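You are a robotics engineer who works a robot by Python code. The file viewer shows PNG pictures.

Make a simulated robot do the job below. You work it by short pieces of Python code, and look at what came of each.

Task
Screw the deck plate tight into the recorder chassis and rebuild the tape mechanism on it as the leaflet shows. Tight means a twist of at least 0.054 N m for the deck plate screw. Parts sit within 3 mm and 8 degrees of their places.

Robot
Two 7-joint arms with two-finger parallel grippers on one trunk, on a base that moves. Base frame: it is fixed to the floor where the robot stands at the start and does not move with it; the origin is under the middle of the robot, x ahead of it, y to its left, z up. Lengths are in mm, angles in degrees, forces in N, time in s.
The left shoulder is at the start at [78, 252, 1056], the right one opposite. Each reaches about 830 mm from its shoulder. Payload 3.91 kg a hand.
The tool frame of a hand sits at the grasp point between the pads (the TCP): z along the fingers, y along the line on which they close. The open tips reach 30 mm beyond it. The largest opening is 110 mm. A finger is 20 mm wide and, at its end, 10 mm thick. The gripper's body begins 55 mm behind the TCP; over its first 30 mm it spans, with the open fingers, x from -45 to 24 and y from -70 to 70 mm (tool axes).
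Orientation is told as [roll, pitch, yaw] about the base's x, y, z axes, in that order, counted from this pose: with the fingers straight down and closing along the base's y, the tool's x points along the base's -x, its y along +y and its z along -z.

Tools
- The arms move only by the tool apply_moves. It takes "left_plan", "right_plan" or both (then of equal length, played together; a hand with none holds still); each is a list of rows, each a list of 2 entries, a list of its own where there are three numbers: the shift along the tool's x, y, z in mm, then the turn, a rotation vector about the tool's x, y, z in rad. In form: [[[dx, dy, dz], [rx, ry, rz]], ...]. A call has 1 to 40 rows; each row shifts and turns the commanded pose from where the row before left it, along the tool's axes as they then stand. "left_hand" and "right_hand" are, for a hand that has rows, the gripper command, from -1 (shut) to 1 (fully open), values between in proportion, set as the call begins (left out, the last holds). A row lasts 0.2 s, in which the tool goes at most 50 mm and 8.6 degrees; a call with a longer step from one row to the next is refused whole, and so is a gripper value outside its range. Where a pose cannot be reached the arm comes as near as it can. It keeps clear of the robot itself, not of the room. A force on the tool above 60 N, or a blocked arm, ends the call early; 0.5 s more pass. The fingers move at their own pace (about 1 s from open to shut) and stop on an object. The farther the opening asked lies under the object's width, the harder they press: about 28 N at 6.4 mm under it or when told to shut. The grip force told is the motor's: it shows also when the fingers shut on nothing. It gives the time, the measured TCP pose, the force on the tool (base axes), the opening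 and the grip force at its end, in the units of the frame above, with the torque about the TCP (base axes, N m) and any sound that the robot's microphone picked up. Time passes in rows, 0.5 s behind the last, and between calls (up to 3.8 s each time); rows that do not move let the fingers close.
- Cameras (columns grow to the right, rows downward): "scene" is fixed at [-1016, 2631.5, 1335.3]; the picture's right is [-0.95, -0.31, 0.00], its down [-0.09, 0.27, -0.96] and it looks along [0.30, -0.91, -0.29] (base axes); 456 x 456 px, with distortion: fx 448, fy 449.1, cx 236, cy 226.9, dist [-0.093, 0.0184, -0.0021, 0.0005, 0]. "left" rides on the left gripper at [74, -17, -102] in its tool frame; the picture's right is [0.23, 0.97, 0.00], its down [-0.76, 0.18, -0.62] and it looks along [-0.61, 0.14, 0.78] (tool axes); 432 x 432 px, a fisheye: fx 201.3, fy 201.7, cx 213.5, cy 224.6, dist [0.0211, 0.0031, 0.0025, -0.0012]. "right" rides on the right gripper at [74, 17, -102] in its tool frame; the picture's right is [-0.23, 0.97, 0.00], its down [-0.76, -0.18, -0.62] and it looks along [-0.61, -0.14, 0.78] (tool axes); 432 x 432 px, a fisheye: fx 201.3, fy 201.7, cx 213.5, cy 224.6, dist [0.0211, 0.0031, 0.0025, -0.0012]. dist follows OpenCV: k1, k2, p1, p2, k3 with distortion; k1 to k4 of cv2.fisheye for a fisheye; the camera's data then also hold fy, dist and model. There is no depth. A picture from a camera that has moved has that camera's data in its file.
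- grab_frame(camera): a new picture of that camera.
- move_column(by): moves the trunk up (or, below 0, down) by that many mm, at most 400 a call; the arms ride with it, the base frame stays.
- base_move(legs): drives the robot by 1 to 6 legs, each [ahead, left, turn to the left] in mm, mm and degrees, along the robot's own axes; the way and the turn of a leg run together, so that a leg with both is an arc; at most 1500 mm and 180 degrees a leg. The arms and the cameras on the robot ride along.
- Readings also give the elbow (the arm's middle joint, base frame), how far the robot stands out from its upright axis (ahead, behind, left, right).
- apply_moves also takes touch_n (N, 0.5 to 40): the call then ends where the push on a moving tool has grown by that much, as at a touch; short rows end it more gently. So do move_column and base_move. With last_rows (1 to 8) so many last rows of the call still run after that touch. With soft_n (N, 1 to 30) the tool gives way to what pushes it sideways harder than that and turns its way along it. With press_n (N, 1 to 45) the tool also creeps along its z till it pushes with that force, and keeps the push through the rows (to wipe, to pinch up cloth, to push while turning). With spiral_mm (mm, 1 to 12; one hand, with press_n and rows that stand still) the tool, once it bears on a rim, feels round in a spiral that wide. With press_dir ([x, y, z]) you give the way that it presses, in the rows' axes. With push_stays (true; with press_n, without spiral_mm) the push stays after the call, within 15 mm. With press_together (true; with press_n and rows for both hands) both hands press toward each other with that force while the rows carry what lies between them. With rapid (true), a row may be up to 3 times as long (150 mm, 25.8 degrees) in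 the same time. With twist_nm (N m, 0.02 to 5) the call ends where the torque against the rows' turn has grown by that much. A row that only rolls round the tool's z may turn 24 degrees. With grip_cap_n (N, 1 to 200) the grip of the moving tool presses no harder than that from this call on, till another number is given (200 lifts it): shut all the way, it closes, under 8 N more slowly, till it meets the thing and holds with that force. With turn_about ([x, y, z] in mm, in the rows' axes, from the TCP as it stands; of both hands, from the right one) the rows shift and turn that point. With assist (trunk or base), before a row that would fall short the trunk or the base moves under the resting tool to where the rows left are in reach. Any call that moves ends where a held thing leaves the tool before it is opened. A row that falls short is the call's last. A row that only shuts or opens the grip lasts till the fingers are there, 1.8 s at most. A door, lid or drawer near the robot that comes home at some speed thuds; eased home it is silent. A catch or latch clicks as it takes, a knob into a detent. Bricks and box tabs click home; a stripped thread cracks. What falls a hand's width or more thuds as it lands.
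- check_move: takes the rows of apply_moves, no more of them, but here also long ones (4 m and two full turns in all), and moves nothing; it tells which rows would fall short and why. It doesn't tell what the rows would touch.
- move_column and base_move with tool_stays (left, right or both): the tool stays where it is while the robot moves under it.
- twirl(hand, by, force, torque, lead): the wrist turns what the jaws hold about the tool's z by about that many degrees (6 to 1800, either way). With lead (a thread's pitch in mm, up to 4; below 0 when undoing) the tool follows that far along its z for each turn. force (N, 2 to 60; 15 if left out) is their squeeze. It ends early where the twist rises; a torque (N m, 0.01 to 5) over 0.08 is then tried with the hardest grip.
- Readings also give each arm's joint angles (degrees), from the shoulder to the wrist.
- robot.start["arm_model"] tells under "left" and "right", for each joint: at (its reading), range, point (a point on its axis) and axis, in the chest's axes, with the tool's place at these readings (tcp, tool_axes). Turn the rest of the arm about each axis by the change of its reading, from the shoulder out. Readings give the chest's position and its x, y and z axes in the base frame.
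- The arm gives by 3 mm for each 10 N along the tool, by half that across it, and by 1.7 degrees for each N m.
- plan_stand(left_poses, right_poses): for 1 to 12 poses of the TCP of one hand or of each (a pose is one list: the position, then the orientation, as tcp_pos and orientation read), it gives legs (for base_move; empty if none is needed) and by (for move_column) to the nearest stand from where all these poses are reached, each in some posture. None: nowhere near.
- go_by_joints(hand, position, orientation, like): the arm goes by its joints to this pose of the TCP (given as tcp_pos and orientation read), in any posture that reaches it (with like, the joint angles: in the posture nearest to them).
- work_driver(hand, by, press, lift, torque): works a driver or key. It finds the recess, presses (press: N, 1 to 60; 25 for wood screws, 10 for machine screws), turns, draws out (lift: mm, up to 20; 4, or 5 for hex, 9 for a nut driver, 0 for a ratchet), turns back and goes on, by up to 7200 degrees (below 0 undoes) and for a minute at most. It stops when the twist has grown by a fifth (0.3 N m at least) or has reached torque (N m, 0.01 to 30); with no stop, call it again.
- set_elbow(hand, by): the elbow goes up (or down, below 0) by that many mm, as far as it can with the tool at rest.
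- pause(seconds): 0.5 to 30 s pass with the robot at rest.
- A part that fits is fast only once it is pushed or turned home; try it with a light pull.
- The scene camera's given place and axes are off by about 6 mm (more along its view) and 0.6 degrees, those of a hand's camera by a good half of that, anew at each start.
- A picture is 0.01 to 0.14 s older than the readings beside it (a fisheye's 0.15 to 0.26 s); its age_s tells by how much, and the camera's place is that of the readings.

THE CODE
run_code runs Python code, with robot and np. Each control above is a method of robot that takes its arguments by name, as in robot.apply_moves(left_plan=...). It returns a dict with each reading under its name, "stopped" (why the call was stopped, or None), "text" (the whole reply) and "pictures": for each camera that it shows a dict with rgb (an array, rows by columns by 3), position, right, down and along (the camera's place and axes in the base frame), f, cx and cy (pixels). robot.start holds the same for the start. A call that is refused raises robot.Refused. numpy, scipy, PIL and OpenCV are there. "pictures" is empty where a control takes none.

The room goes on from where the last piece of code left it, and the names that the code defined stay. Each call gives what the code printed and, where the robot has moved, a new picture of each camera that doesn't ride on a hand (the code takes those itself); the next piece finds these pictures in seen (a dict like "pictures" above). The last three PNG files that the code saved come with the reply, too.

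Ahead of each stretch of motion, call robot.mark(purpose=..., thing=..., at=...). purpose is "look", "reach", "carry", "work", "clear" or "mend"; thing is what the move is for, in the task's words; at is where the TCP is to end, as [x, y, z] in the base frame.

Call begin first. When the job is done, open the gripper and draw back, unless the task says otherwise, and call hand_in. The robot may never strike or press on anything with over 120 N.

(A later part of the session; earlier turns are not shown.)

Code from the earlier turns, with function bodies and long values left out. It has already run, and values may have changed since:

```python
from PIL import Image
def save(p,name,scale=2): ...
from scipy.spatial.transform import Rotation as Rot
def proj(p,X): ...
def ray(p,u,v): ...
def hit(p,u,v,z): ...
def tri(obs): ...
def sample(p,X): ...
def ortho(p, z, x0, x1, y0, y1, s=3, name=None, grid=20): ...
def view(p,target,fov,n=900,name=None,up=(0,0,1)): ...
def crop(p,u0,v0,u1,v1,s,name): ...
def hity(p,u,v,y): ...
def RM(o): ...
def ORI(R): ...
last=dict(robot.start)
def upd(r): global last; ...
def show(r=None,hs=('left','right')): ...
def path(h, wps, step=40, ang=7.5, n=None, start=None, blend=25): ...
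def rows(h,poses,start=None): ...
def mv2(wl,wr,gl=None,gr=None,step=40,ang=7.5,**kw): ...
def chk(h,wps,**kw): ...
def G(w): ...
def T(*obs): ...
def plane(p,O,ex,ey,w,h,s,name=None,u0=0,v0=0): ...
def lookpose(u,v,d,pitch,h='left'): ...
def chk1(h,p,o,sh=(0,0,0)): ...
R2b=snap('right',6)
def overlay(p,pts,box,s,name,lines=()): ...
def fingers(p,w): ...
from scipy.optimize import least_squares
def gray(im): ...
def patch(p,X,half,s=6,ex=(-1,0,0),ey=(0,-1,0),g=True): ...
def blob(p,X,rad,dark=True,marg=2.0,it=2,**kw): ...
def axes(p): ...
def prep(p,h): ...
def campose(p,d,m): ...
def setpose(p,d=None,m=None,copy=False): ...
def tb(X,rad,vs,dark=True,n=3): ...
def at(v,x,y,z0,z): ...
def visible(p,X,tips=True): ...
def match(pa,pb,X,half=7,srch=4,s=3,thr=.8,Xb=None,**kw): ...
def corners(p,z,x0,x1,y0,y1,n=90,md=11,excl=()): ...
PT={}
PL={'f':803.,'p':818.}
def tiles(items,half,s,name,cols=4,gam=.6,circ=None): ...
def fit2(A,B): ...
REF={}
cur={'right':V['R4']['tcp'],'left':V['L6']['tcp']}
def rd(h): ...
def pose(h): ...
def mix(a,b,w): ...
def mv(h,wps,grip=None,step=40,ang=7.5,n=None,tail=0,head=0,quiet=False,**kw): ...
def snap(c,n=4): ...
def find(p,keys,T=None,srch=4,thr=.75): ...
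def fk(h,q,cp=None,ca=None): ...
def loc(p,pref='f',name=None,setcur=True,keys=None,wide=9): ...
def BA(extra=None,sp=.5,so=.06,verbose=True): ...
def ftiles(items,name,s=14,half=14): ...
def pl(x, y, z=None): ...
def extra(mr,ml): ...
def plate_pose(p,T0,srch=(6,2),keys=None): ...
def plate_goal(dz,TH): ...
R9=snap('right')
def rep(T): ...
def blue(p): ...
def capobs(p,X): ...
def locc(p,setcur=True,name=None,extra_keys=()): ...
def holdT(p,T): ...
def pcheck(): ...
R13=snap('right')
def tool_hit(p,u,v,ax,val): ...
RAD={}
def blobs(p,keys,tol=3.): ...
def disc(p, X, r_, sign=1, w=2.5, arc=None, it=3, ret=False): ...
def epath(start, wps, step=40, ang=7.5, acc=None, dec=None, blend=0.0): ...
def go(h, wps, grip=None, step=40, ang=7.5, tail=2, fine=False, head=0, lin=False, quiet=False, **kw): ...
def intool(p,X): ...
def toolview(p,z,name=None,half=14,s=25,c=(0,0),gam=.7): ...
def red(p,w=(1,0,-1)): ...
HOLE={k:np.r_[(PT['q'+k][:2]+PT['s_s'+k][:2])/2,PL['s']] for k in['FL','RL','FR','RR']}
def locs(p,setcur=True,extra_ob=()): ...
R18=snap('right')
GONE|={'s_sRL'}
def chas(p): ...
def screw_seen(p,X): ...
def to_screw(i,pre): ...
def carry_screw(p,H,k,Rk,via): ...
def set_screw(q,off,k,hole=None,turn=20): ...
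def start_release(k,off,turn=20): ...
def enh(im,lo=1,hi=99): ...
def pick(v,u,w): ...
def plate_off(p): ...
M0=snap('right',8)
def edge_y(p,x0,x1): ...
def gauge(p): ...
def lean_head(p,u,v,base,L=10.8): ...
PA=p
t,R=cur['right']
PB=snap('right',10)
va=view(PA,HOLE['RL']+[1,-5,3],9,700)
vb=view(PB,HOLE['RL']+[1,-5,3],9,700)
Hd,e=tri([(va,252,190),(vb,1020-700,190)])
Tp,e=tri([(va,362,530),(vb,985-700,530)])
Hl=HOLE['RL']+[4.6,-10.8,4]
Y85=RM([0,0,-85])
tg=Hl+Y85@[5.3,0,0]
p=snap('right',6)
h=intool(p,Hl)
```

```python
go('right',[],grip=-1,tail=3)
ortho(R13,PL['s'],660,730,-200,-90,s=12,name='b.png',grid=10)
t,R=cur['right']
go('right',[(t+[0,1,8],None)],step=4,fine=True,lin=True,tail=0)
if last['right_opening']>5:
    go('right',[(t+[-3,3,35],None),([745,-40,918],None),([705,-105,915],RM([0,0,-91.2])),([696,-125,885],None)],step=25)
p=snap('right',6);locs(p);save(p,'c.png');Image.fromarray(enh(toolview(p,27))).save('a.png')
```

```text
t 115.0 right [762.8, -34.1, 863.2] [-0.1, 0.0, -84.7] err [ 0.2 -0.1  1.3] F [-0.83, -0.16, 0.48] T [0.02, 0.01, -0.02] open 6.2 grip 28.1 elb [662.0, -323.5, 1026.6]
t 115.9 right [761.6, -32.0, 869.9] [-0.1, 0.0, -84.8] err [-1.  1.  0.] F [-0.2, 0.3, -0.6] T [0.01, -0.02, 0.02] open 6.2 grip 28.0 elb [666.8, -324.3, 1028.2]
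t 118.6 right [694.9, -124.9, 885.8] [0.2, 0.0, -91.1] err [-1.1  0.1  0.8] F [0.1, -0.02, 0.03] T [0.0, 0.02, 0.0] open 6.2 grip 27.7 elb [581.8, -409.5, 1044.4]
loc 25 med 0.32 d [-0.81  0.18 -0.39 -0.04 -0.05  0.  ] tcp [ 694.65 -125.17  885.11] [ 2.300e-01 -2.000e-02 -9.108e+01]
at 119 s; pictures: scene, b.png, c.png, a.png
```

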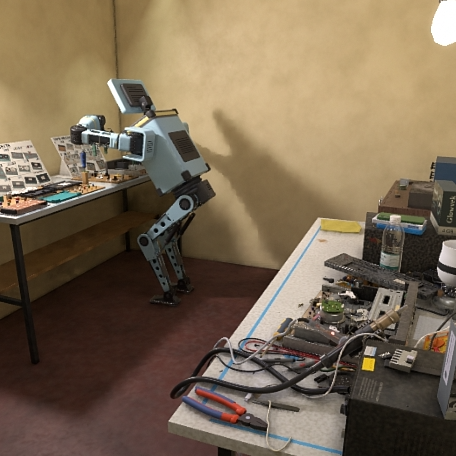

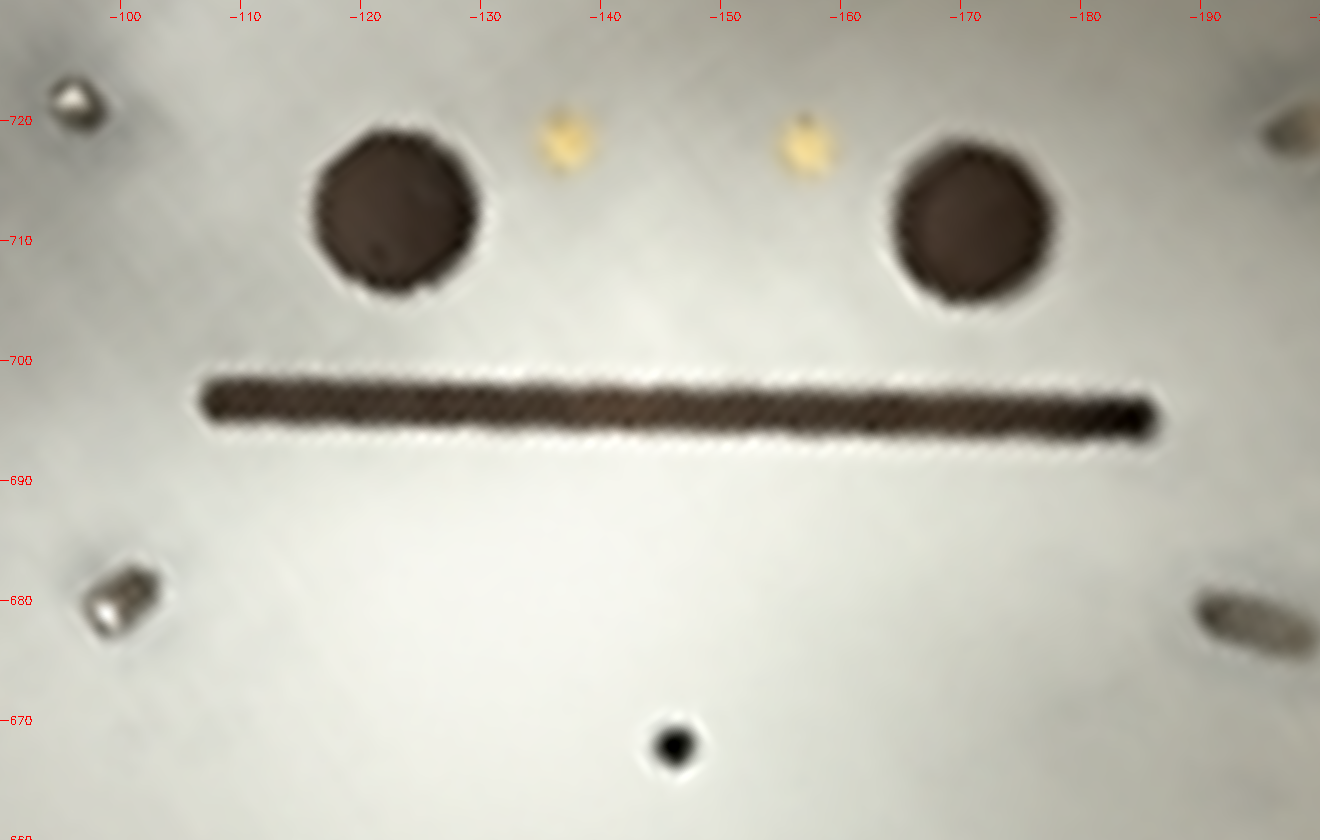

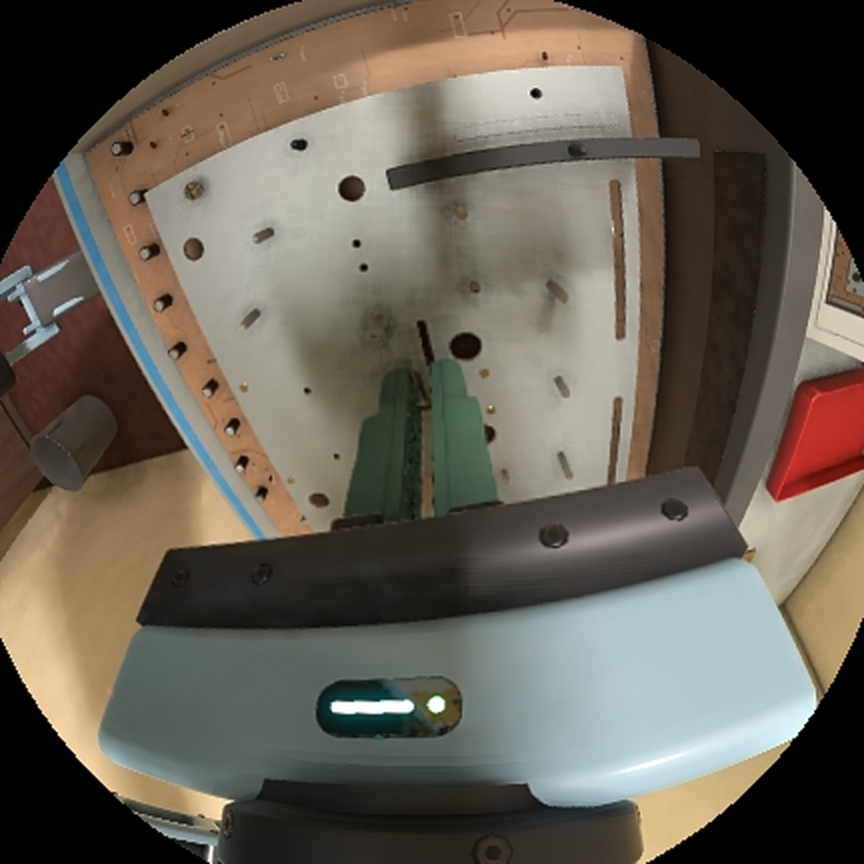

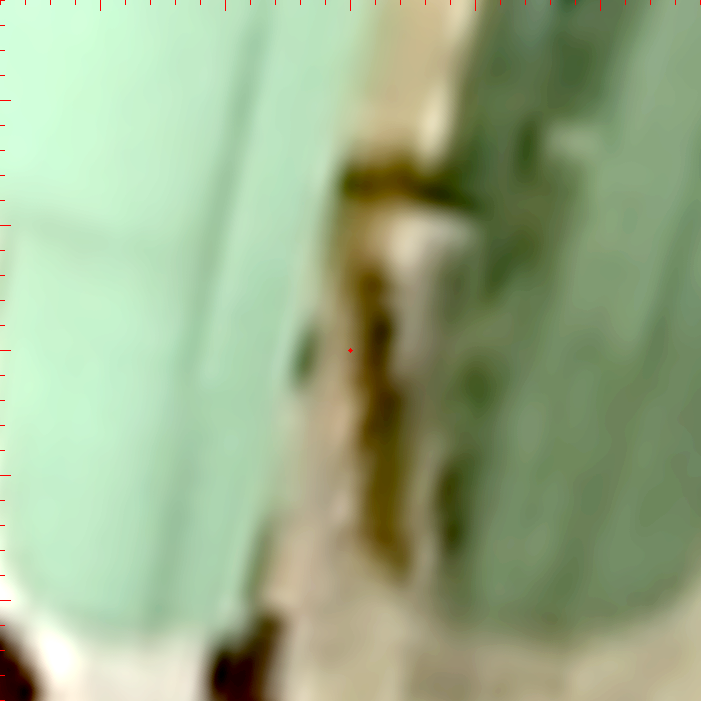

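```python
GONE.discard('s_sRL')
def plate_check(p):
    ob=chas(p)+find(p,[k for k in REF if k[0]=='g'],srch=2)
    X=np.array([PT[k] for k,_ in ob]);U=np.array([m for _,m in ob]);W=np.array([1.5,1.5,1,.06,.06,.06]);q=dict(p)
    setpose(q,least_squares(lambda d:np.r_[(proj(setpose(q,d,copy=True),X)-U).ravel()/.2,d/W],q['d'],loss='soft_l1').x)
    print(len(ob),q['tcp'][0].round(2),[(k,(hit(q,*m,PT[k][2])-PT[k])[:2].round(2).tolist()) for k,m in blobs(q,[k for k in RAD if k[0]=='s' and k not in GONE])])
    print({k:(PT['s_s'+k]-PT['q'+k])[:2].round(2).tolist() for k in HOLE})
    return q
PC=plate_check(p)
tiles([(PC,HOLE['RL']),(PC,HOLE['FL']+[0,0,2.5]),(PC,[673.3,-26.8,PL['s']])],7,30,'a.png',cols=3,gam=.8)
toolview(p,29,'b.png',gam=.9);
```

```text
17 [ 694.8  -125.    884.57] [('s_sRL', [0.69, 0.06]), ('s_b1', [0.37, 0.2]), ('s_b2', [0.35, 0.27]), ('s_b3', [0.12, 0.76]), ('s_b5', [0.52, 0.92]), ('s_e1', [0.36, 0.37]), ('s_e2', [0.42, 0.44]), ('s_d2', [0.38, 0.81]), ('s_d3', [0.08, 1.03])]
{'FL': [-0.09, -0.01], 'RL': [-0.36, 0.0], 'FR': [-0.14, -0.42], 'RR': [0.5, -0.39]}
at 119 s; pictures: a.png, b.png
```

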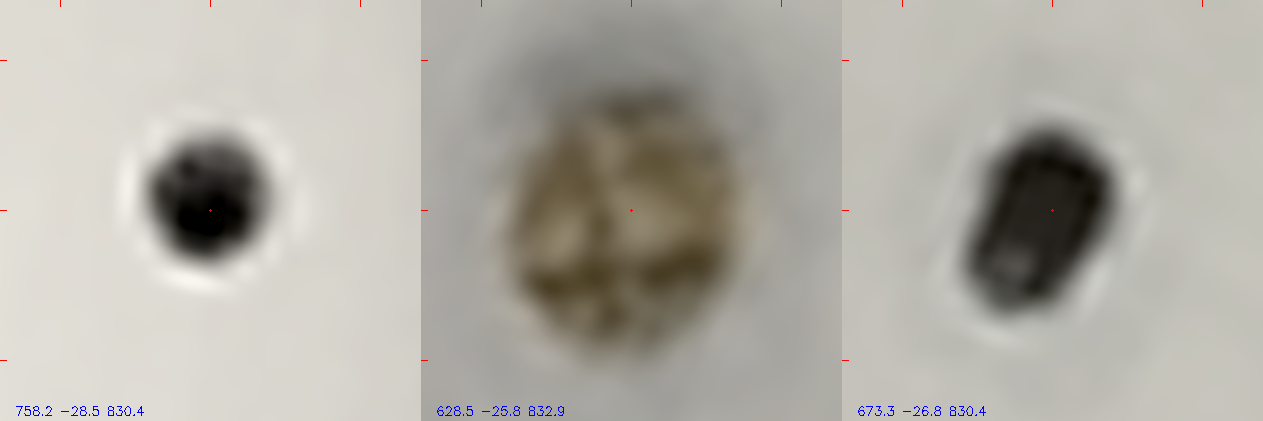

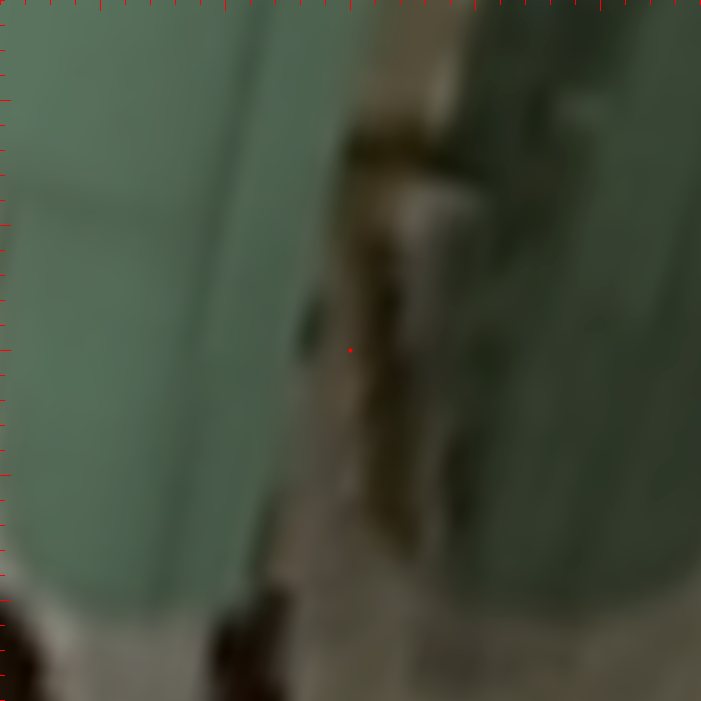

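```python
Y95=RM([0,0,-95]);Hs=np.array([696.1,-149,PL['s']+3.6]);tg=Hs-Y95@[-5.3,-.2,0];tg[2]=PL['s']+31
cur['right']=p['tcp']
go('right',[(tg+[0,0,7],Y95)],step=12,fine=True)
p=snap('right',6);locs(p);print(intool(p,Hs))
go('right',[(tg+[0,0,2],Y95),(tg,None)],step=2,fine=True,touch_n=2)
p=snap('right',6);locs(p);print(intool(p,Hs));a=toolview(p,intool(p,Hs)[2]+3.6)
Image.fromarray(enh(a)).save('a.png')
```

```text
t 120.1 right [697.1, -143.3, 868.7] [-0.2, -0.1, -95.0] err [-0.8  0.2  0.3] F [-0.02, 0.29, 0.01] T [0.01, -0.01, 0.0] open 6.2 grip 27.8 elb [567.4, -421.9, 1034.8]
loc 16 med 0.27 d [ 0.62 -0.25  0.12  0.01 -0.28 -0.03] tcp [ 697.98 -143.75  868.06] [ 3.000e-02  2.000e-02 -9.498e+01]
[-5.41082492 -1.43642713 34.08835122]
t 121.7 right [695.5, -144.5, 864.4] [-0.2, 0.0, -95.0] err [-1.1 -1.   2.7] F [0.5, -0.1, 0.4] T [0.0, -0.02, -0.03] open 6.2 grip 27.8 elb [565.3, -423.6, 1034.5]
   ["stopped in row 6 (right hand): the force on the tool changed by as much as was asked; the commanded pose now lies on the row's line, as far along as the tool got"]
loc 14 med 0.26 d [-0.21 -0.11 -0.43 -0.01 -0.16 -0.  ] tcp [ 696.27 -144.77  862.88] [-6.000e-02 -2.000e-02 -9.495e+01]
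[-4.2236776   0.22877301 28.90885791]
at 122 s; pictures: scene, a.png
```

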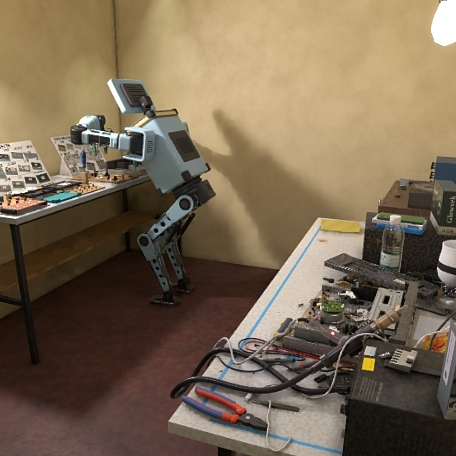

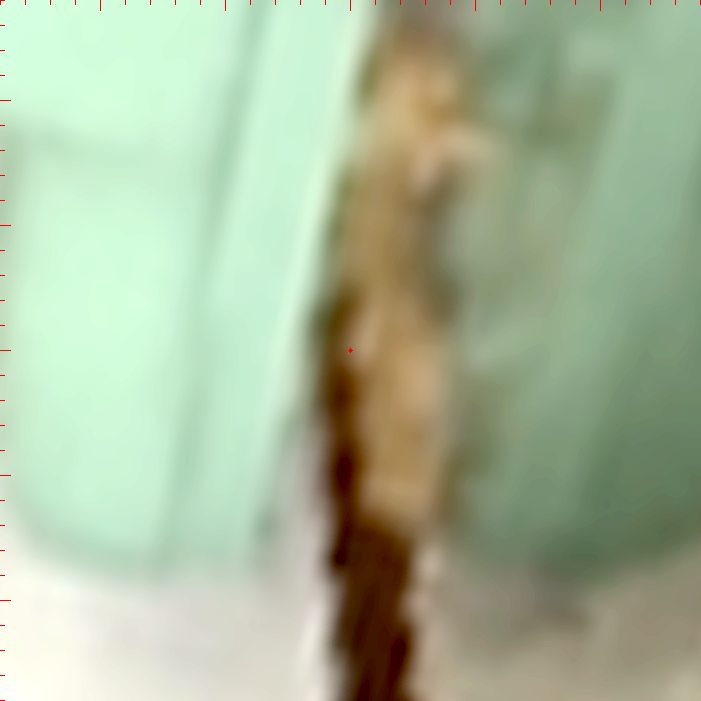

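```python
t,R=cur['right']
go('right',[(t+R@[0,.7,0],None),(t+R@[0,.7,1.7],None)],step=.6,fine=True,lin=True,tail=0,touch_n=2)
upd(robot.pause(seconds=.5))
p=snap('right',6);locs(p);print(intool(p,Hs));a=toolview(p,intool(p,Hs)[2]+3.6)
go('right',[],grip=G(10),tail=5)
p=snap('right',6);locs(p);b=toolview(p,intool(p,Hs)[2]+3.6)
Image.fromarray(np.hstack([enh(a),enh(b)])).save('a.png')
```

```text
t 123.2 right [696.0, -144.2, 864.4] [-0.2, 0.0, -95.0] err [-0.2  0.4  1.7] F [0.3, 0.7, 0.1] T [-0.02, 0.03, 0.0] open 6.2 grip 28.0 elb [566.6, -421.5, 1034.0]
   ["stopped in row 5 (right hand): the force on the tool changed by as much as was asked; the commanded pose now lies on the row's line, as far along as the tool got"]
loc 14 med 0.29 d [-0.14 -0.09 -0.28 -0.   -0.1  -0.01] tcp [ 696.79 -144.54  863.02] [ -0.11  -0.   -94.96]
[-4.50028727 -0.24893517 29.04803649]
t 124.8 right [696.0, -144.3, 864.4] [-0.2, 0.0, -95.0] err [ 0.  -0.1  0. ] F [0.1, -0.05, 0.18] T [0.01, 0.02, 0.01] open 10.4 grip 0.0 elb [566.6, -421.5, 1034.0]
loc 14 med 0.26 d [-0.1  -0.11 -0.27  0.   -0.1  -0.  ] tcp [ 696.84 -144.56  863.03] [ -0.11  -0.   -94.95]
at 125 s; pictures: scene, a.png
```

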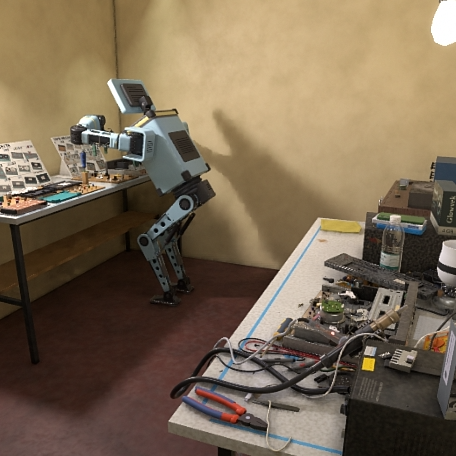

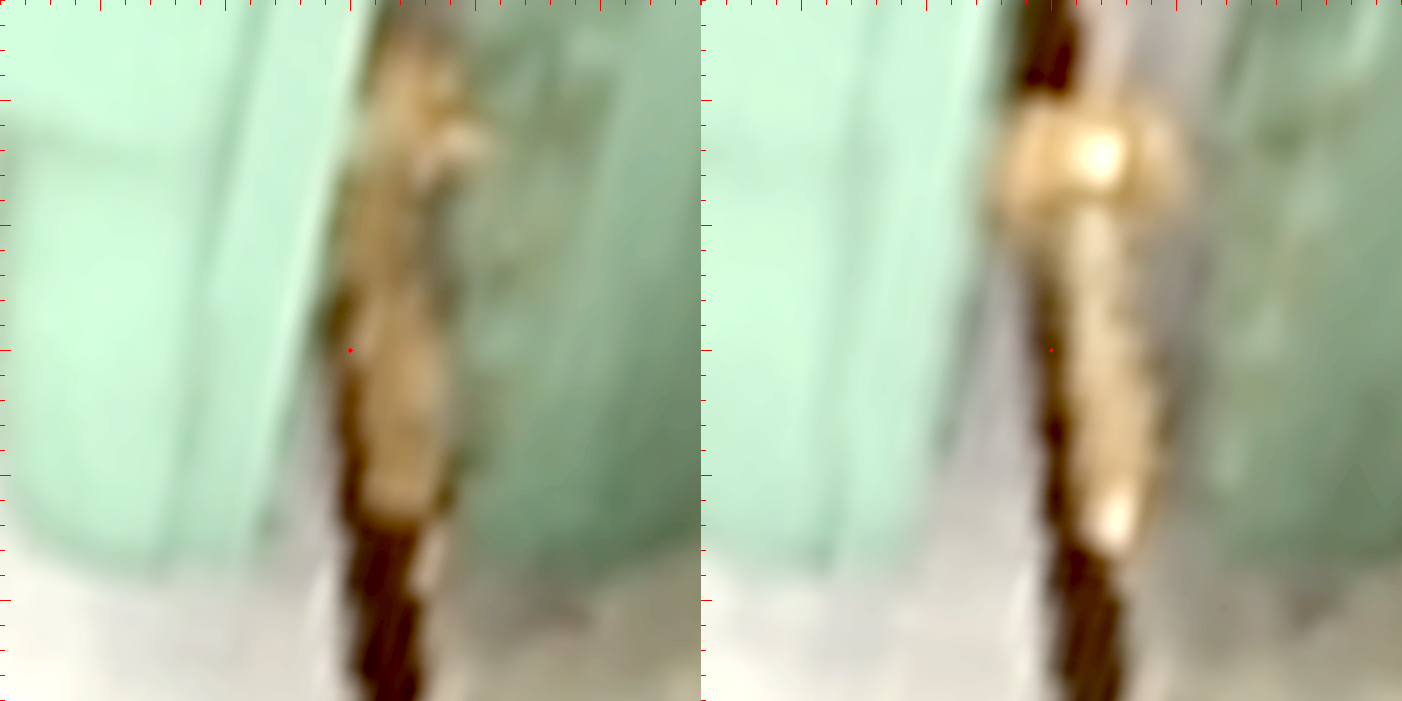

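```python
t,R=p['tcp'];Hl=t+R@[-5.1,-1.15,28.6];Tl=t+R@[8.9,-2.3,31.1];az=np.degrees(np.arctan2(*(Tl-Hl)[[1,0]]));print(Hl,Tl,az)
YS=RM([0,0,az-180]);tg=Hl-YS@[4.5,0,0];tg[2]=PL['s']+30.9
go('right',[(tg+[0,0,1.5],YS),(tg,None)],grip=G(14),step=3,head=2,fine=True,touch_n=2)
upd(robot.pause(seconds=.5))
p=snap('right',6);locs(p);h=intool(p,Hl);print(h);Image.fromarray(enh(toolview(p,h[2]+1,c=(8,0)))).save('a.png')
ims=[ortho(v,835,660,720,0,40,s=10,grid=10) for v in(M0,R2b,R9)]
Image.fromarray(np.hstack(ims)).save('b.png');print([v['position'].round() for v in(M0,R2b,R9)])
```

```text
[ 695.19804498 -149.54054353  834.42874571] [ 695.25450415 -135.49320534  831.93042581] 89.76971758634501
t 127.2 right [695.9, -154.3, 862.5] [-0.4, 0.0, -90.3] err [ 1.6 -0.6 -0.1] F [0.4, 0.1, 1.0] T [0.0, 0.0, 0.0] open 14.1 grip 0.1 elb [554.7, -430.1, 1034.2]
   ["stopped in row 9 (right hand): the force on the tool changed by as much as was asked; the commanded pose now lies on the row's line, as far along as the tool got"]
loc 9 med 0.24 d [ 0.1  -0.   -0.27 -0.01 -0.03  0.06] tcp [ 695.81 -154.7   861.21] [-3.100e-01  4.000e-02 -9.016e+01]
[ 5.13982595 -0.48480141 26.78909277]
[array([741.,  40., 982.]), array([ 647., -149., 1066.]), array([634., -33., 984.])]
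at 128 s; pictures: scene, a.png, b.png
```

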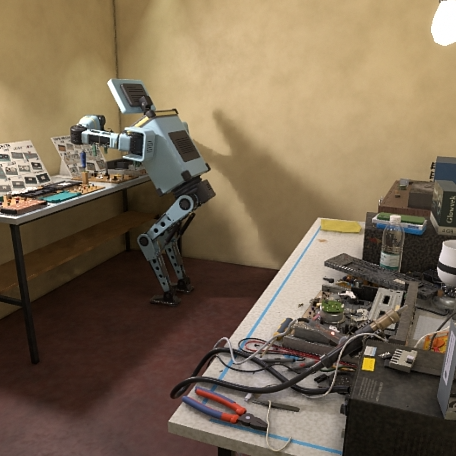

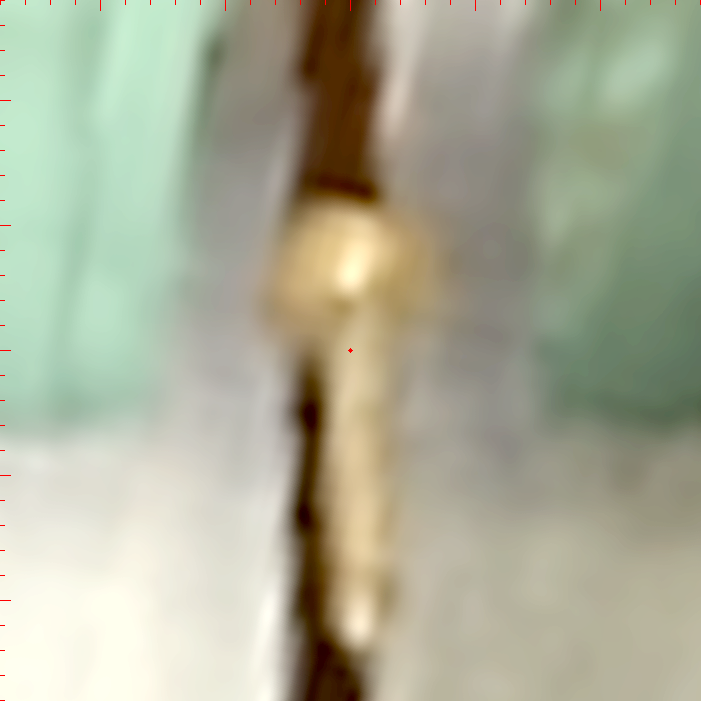

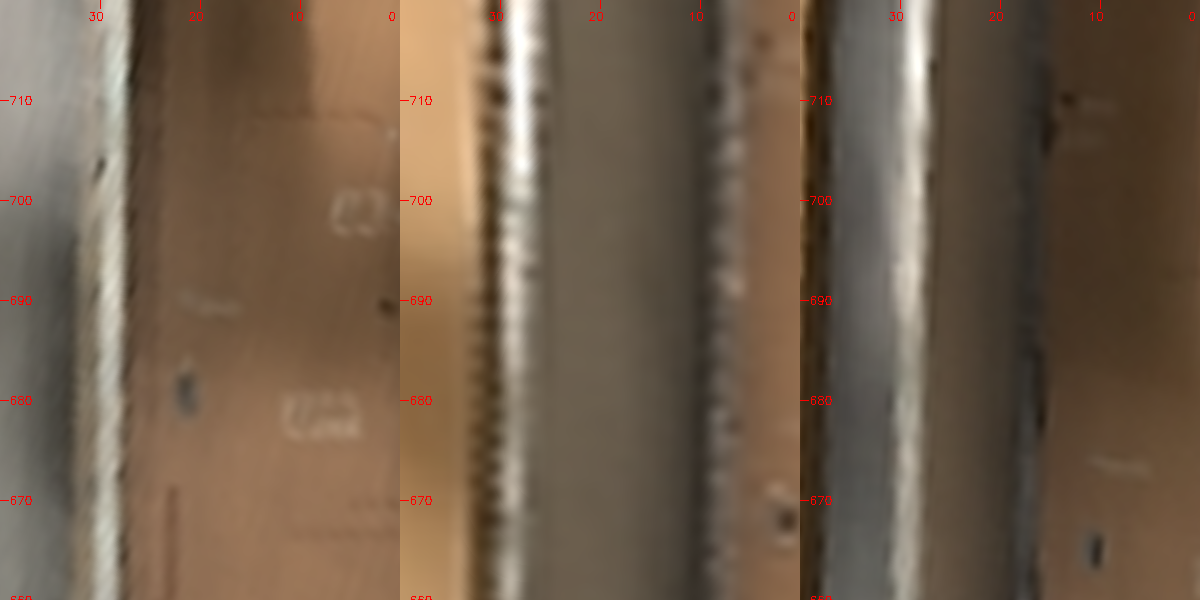

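```python
go('right',[],grip=-1,tail=3)
t,R=cur['right'];YW=RM([0,0,-91.2])
robot.mark(purpose='mend',thing='deck plate screw',at=[688,21,866])
go('right',[(t+[0,0,6],None)],step=3,fine=True,lin=True,tail=0)
go('right',[(t+[-4,8,28],YW),([680,-60,891],None),([686,0,885],None),([688,4,854],None)],step=25)
W0=snap('right',6);locs(W0);a=toolview(W0,30,c=(11,0))
t,R=cur['right']
go('right',[(t+[0,7,0],None)],step=.7,fine=True,lin=True,tail=0,touch_n=1.5)
upd(robot.pause(seconds=.5))
W1=snap('right',6);locs(W1);b=toolview(W1,30,c=(11,0));Image.fromarray(np.hstack([enh(a),enh(b)])).save('a.png')
```

```text
t 128.7 right [696.0, -154.2, 862.5] [-0.4, 0.0, -90.3] err [0.1 0.1 0. ] F [-0.24, 0.01, 0.17] T [-0.05, -0.03, -0.02] open 6.8 grip 27.8 elb [554.3, -428.4, 1036.2]
t 129.4 right [696.0, -154.9, 868.2] [-0.3, 0.0, -90.3] err [ 0.1 -0.6 -0.3] F [-0.5, -0.7, -0.2] T [-0.03, -0.03, 0.03] open 6.8 grip 28.3 elb [555.1, -428.7, 1034.3]
t 132.3 right [688.7, 3.8, 853.3] [0.2, 0.1, -91.1] err [ 0.7 -0.2 -0.7] F [-0.02, -0.25, -0.04] T [0.02, -0.01, 0.02] open 6.8 grip 27.7 elb [673.0, -305.8, 1014.3]
loc 13 med 0.3 d [-0.36  0.49 -0.12  0.01 -0.01 -0.03] tcp [688.     4.04 852.48] [  0.23   0.11 -91.12]
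t 134.4 right [687.7, 8.5, 852.6] [0.2, 0.0, -91.1] err [-0.4 -2.5 -1.3] F [-0.3, -1.0, -0.2] T [-0.03, 0.02, -0.02] open 6.8 grip 28.2 elb [674.3, -297.3, 1017.2]
   ["stopped in row 8 (right hand): the force on the tool changed by as much as was asked; the commanded pose now lies on the row's line, as far along as the tool got"]
loc 11 med 0.26 d [ 0.22 -0.15 -0.1   0.01 -0.01 -0.05] tcp [688.3    8.22 852.25] [ 2.30e-01  2.00e-02 -9.11e+01]
at 135 s; pictures: scene, a.png
```

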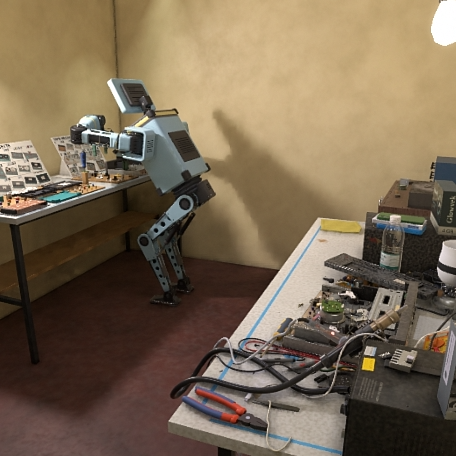

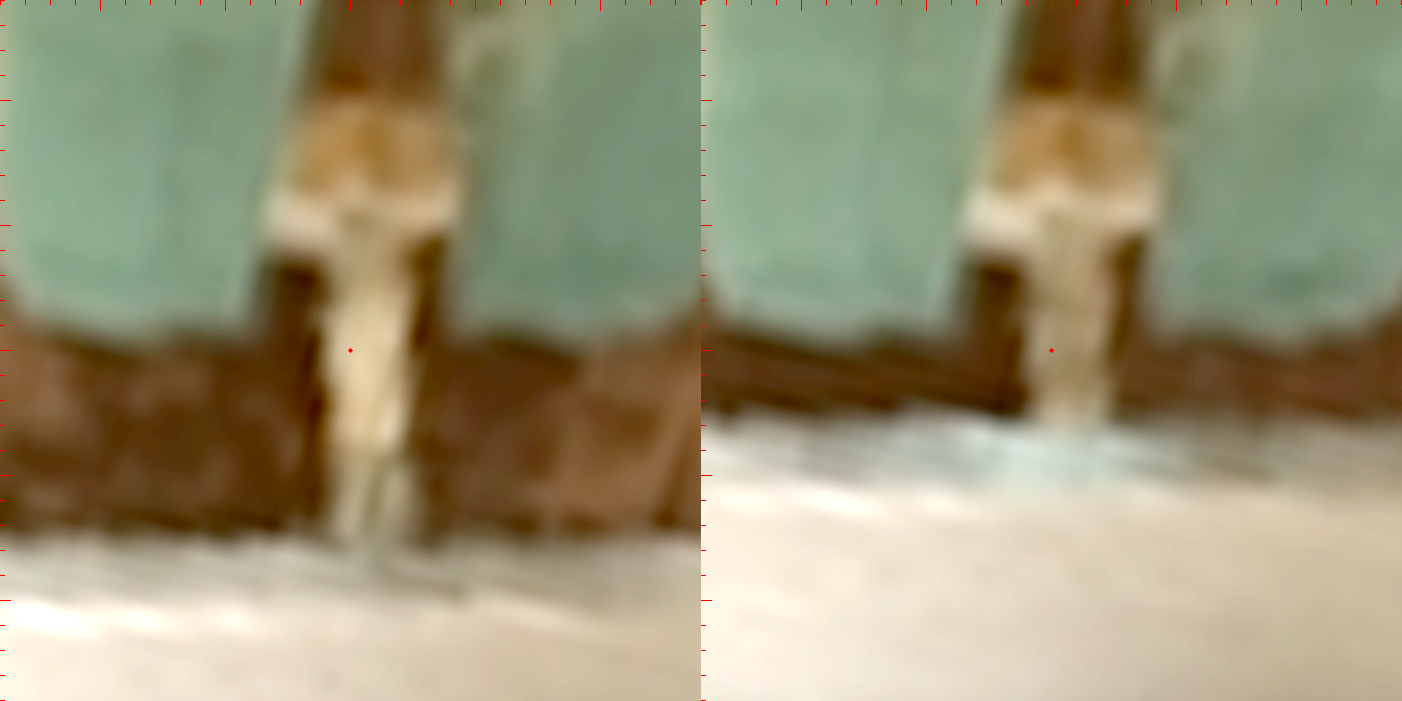

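```python
t,R=cur['right']
go('right',[(t+[0,.4,1],None),(t+[0,1.2,5],None),(t+[0,2.6,10],None),(t+[0,4.4,14.4],None)],step=1.2,fine=True,lin=True,tail=2,touch_n=10)
W2=snap('right',6);locs(W2);b=toolview(W2,30,c=(11,0));Image.fromarray(enh(b)).save('a.png')
```

```text
t 138.3 right [687.1, 11.2, 867.9] [0.3, -0.3, -91.2] err [-0.6 -1.7  0.9] F [0.71, -3.32, -0.77] T [-0.08, 0.01, 0.03] open 6.7 grip 27.6 elb [682.2, -294.1, 1022.5]
loc 13 med 0.21 d [ 0.09 -0.1  -1.32  0.    0.   -0.01] tcp [687.84  11.18 866.35] [  0.26  -0.23 -91.19]
at 138 s; pictures: scene, a.png
```

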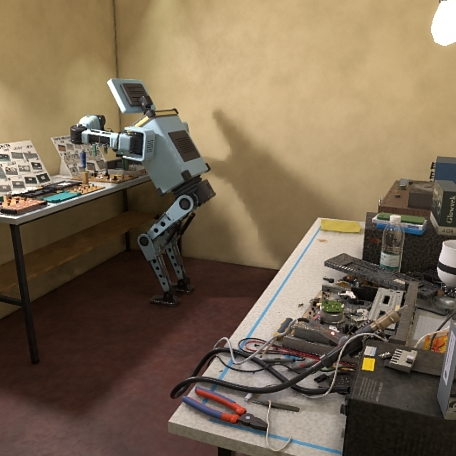

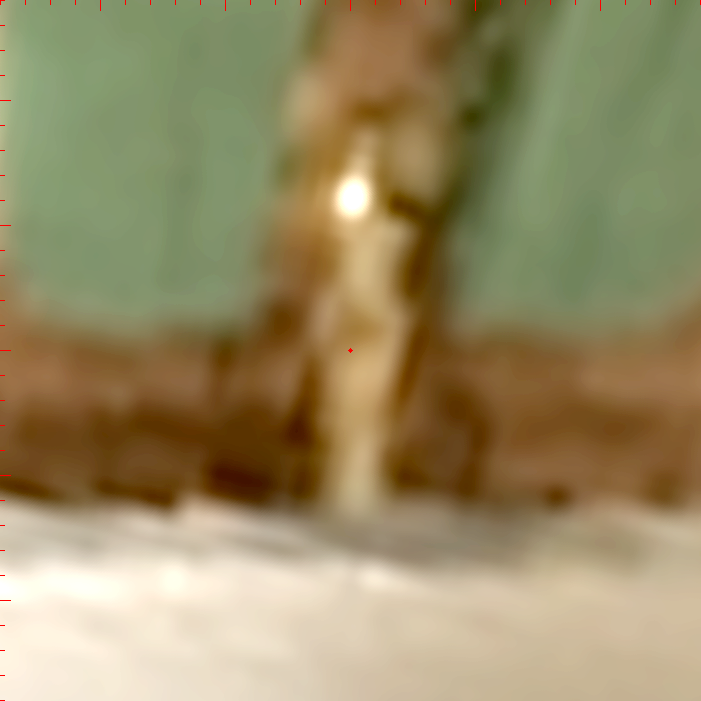

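```python
t,R=cur['right']
go('right',[(t+[0,2,1.6],None),(t+[0,8.4,1.8],None)],step=1.0,fine=True,lin=True,tail=2,touch_n=10)
W3=snap('right',6);locs(W3);b=toolview(W3,33,c=(6,0));Image.fromarray(enh(b)).save('a.png')
```

```text
t 140.9 right [687.4, 19.7, 868.7] [0.3, -0.2, -91.2] err [-0.2 -1.3 -0.2] F [0.43, -3.07, 0.52] T [-0.1, 0.0, 0.0] open 6.7 grip 28.2 elb [681.5, -286.3, 1023.2]
loc 12 med 0.2 d [ 0.31  0.04 -0.75  0.01 -0.   -0.01] tcp [688.43  19.77 868.07] [  0.32  -0.14 -91.21]
at 141 s; pictures: scene, a.png
```

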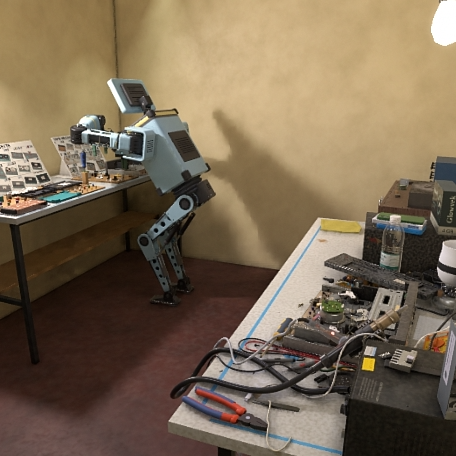

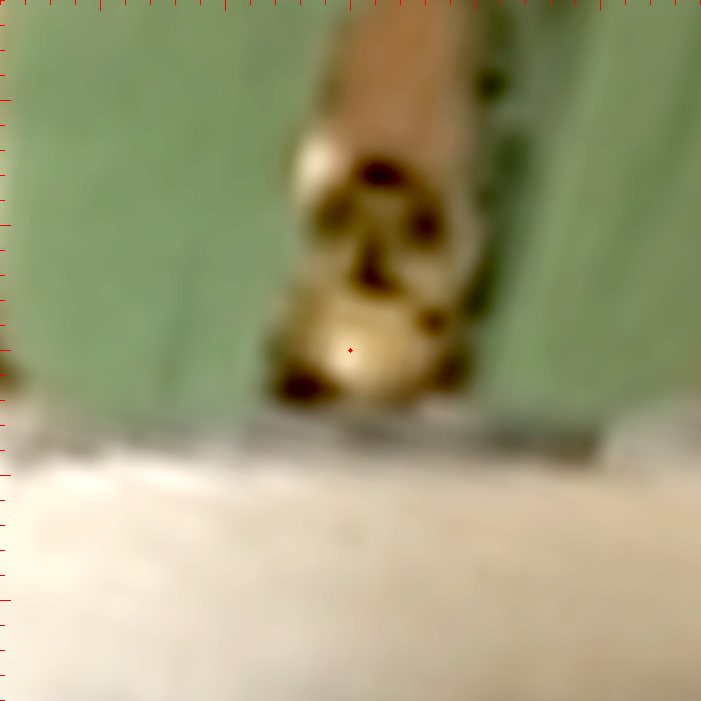

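```python
t,R=cur['right']
go('right',[(t+[0,.95,0],None)],step=.3,fine=True,lin=True,tail=2)
W4=snap('right',6);locs(W4);a=toolview(W4,33,c=(6,0))
t,R=cur['right']
go('right',[(t+[0,-3,1],None),(t+[8,-9,9],None)],step=5,fine=True)
W5=snap('right',10);locs(W5);b=toolview(W5,40,c=(3.7,0));c=toolview(R18,40,c=(0,0))
Image.fromarray(np.hstack([enh(b),enh(c)])).save('a.png');Image.fromarray(enh(a)).save('b.png')
```

```text
t 142.2 right [687.0, 20.2, 868.6] [0.2, -0.3, -91.2] err [-0.6 -1.6 -0.3] F [0.4, -3.87, 0.12] T [-0.14, -0.01, 0.02] open 6.7 grip 27.6 elb [685.3, -285.4, 1022.2]
loc 14 med 0.25 d [ 0.93  0.51 -0.7   0.01 -0.01 -0.02] tcp [687.99  20.51 868.15] [  0.24  -0.22 -91.21]
t 143.9 right [694.2, 12.5, 878.7] [0.3, 0.0, -91.1] err [-1.3 -0.1  0.8] F [-0.06, -0.47, -0.36] T [-0.02, 0.01, 0.01] open 6.7 grip 27.9 elb [684.2, -295.0, 1027.7]
loc 15 med 0.24 d [ 0.41 -0.3  -0.86  0.01  0.01 -0.01] tcp [695.81  11.99 877.73] [ 3.000e-01  5.000e-02 -9.108e+01]
at 144 s; pictures: scene, a.png, b.png
```

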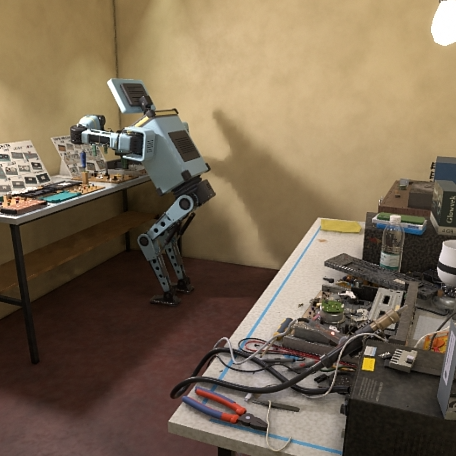

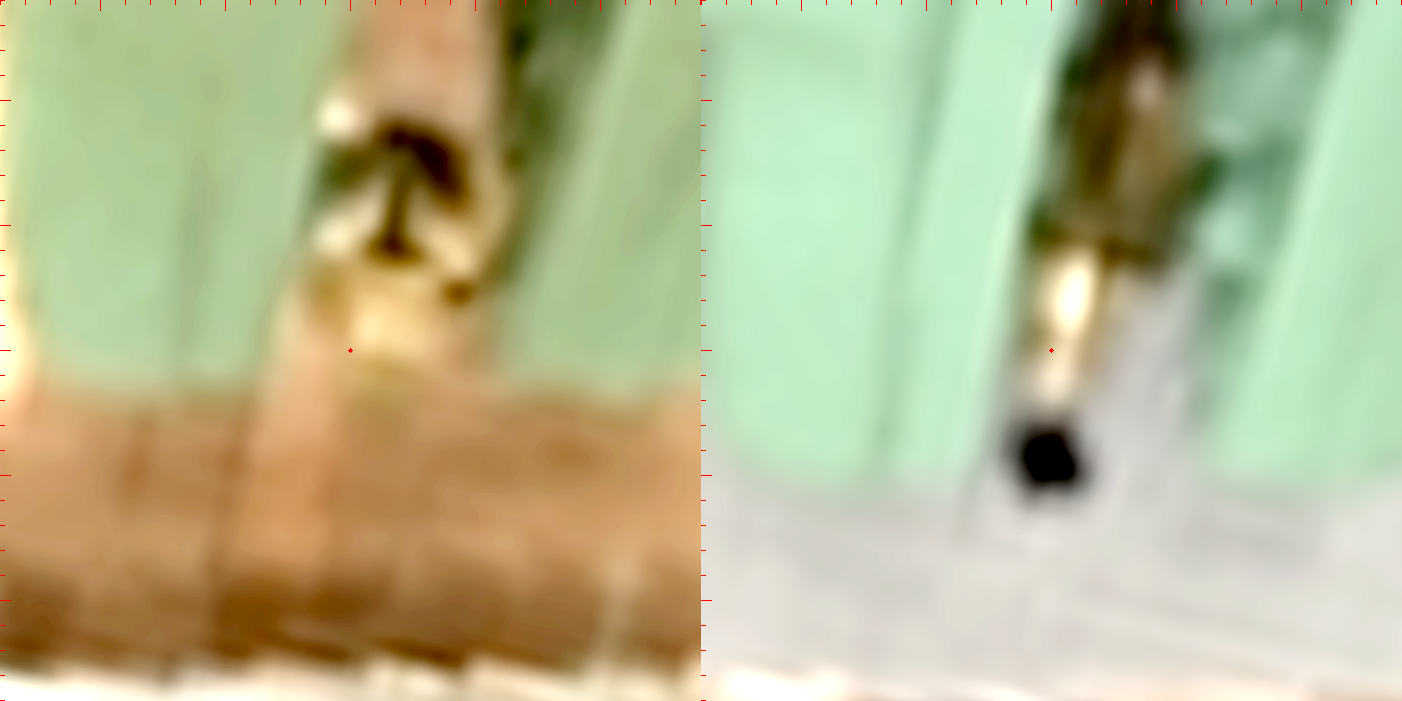

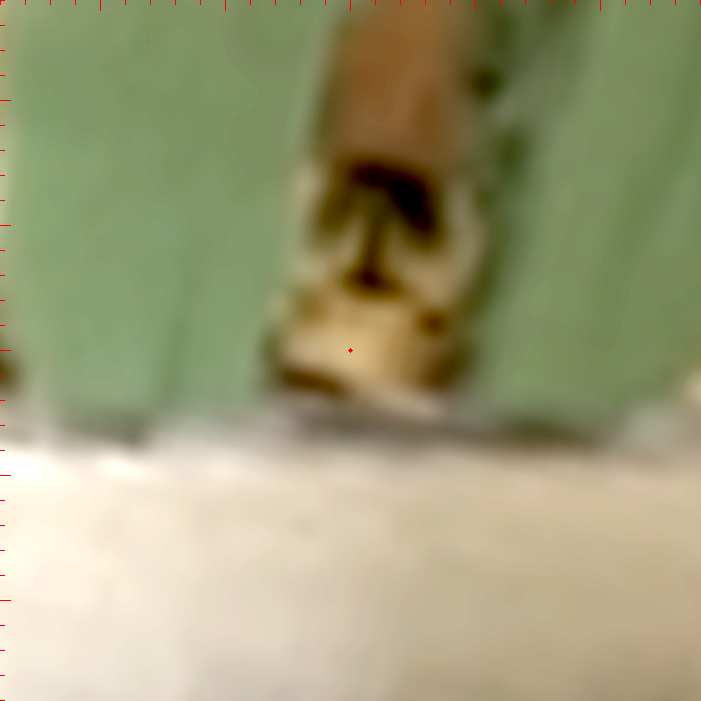

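```python
off=np.array([5.7,-1,40.2]);tg=HOLE['RL']+[.15,0,7]-YW@off
robot.mark(purpose='carry',thing='deck plate screw',at=list(tg-[0,0,14]))
go('right',[([735,-25,882],YW),(tg,None)],step=15,fine=True)
q=snap('right',12);locs(q);h=intool(q,HOLE['RL']);print(h)
ob=dict(q['ob']);print('seen',intool(q,hit(q,*ob['s_sRL'],PL['s'])) if 's_sRL' in ob else None)
b=toolview(q,40,c=(3.7,0),half=12,s=30);c=toolview(R18,40,c=(0,0),half=12,s=30)
Image.fromarray(np.hstack([enh(b),enh(c)])).save('a.png')
```

```text
t 146.2 right [758.9, -32.9, 879.2] [-0.3, 0.0, -91.1] err [0.1 0.8 1.4] F [0.05, 0.07, 0.2] T [0.02, 0.01, 0.01] open 6.7 grip 27.8 elb [662.0, -321.0, 1030.7]
loc 21 med 0.25 d [ 0.02 -0.01 -0.58 -0.01 -0.04 -0.01] tcp [759.98 -33.77 876.88] [-2.700e-01 -2.000e-02 -9.108e+01]
[ 5.24406813 -1.61820449 46.51500206]
seen [ 5.30767212 -1.27655239 46.51339363]
at 146 s; pictures: scene, a.png
```

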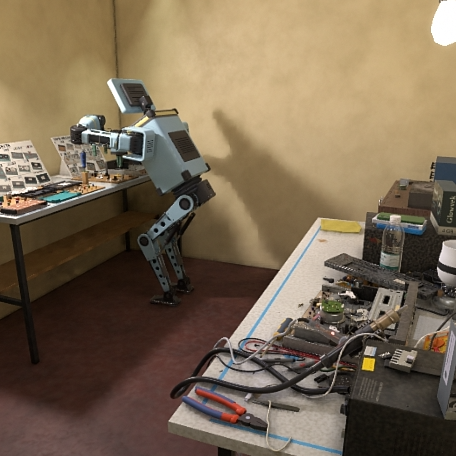

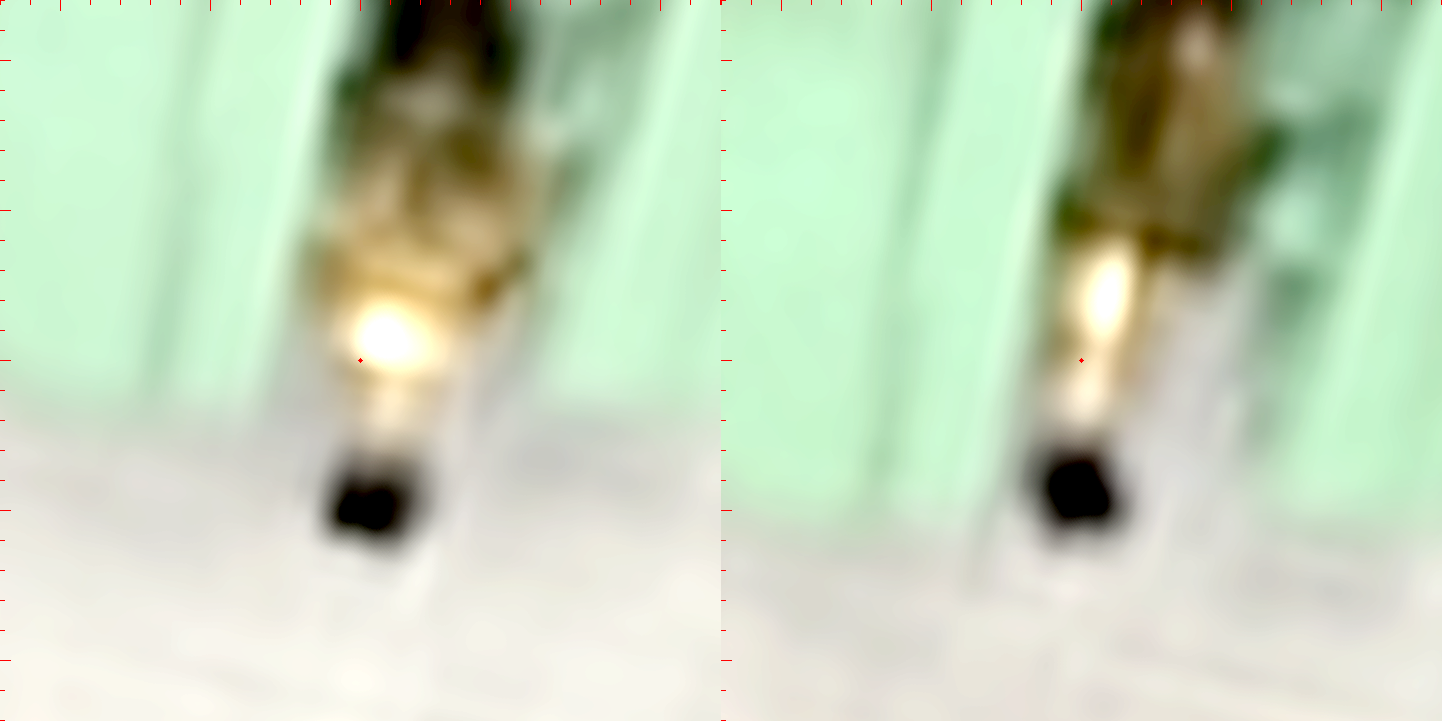

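```python
def align_axis(R,a):
    a=R@np.array(a,float);a/=np.linalg.norm(a);v=np.cross(a,[0,0,-1]);return Rot.from_rotvec(v/np.linalg.norm(v)*np.arcsin(np.linalg.norm(v))).as_matrix()@R
off=np.array([5.6,-.85,40.2]);Ra=align_axis(cur['right'][1],[.025,-.04,1]);A=HOLE['RL']+[.1,0,0]
go('right',[(A+[0,0,2]-Ra@off,Ra)],step=2,fine=True)
def tiperr(off,A,name='a.png'):
    q=snap('right',8);locs(q);t,R=q['tcp'];e=t+R@off-A;ob=dict(q['ob']);print('tip - target',e.round(2))
    Image.fromarray(enh(toolview(q,off[2],c=off[:2],half=10,s=32))).save(name);return q,e
q,e=tiperr(off,A)
```

```text
t 147.5 right [756.7, -32.0, 874.1] [2.3, -1.3, -91.1] err [0.4 0.9 0.3] F [-0.1, 0.11, -0.3] T [0.01, -0.02, 0.02] open 6.7 grip 27.8 elb [664.5, -321.4, 1029.9]
loc 21 med 0.31 d [ 0.2   0.23 -0.64 -0.02 -0.08  0.03] tcp [757.28 -32.2  872.81] [  2.4   -1.36 -91.09]
tip - target [-0.14  0.93  2.11]
at 148 s; pictures: scene, a.png
```

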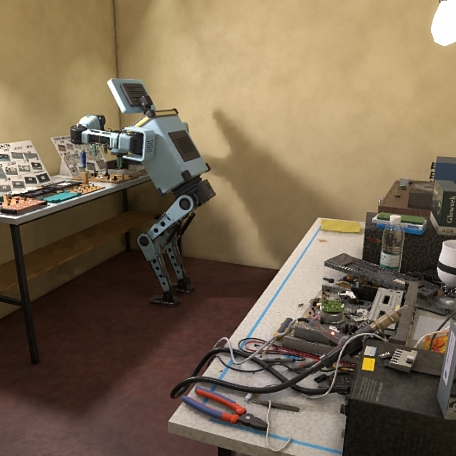

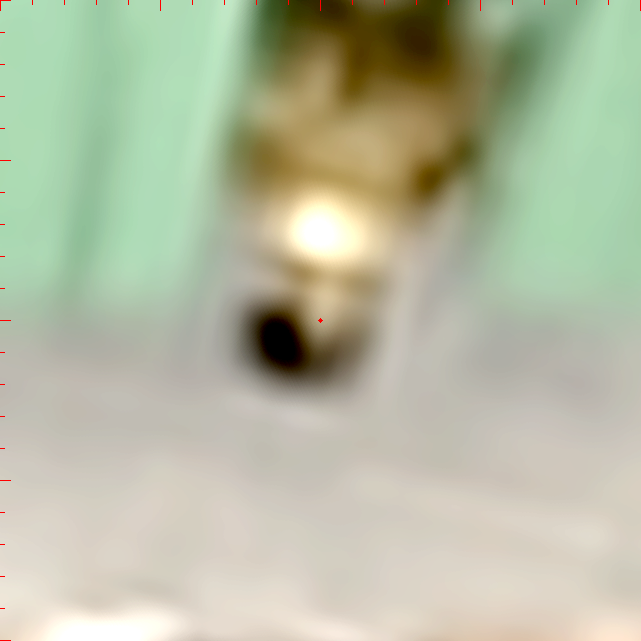

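```python
off=np.array([5.55,-1.05,40.2]);t,R=cur['right']
go('right',[(t+[.3,-.75,-1],None)],step=.4,fine=True,lin=True)
q,e=tiperr(off,A)
```

```text
t 148.8 right [757.2, -34.2, 871.4] [2.3, -1.3, -91.1] err [ 0.5 -0.7 -1.5] F [0.29, -0.13, -0.15] T [0.02, -0.02, 0.03] open 6.7 grip 27.9 elb [663.6, -323.5, 1032.2]
loc 21 med 0.34 d [ 0.2   0.18  0.34 -0.03 -0.07 -0.05] tcp [757.71 -33.85 871.65] [  2.35  -1.3  -91.1 ]
tip - target [ 0.05 -0.72  0.96]
at 149 s; pictures: scene, a.png
```

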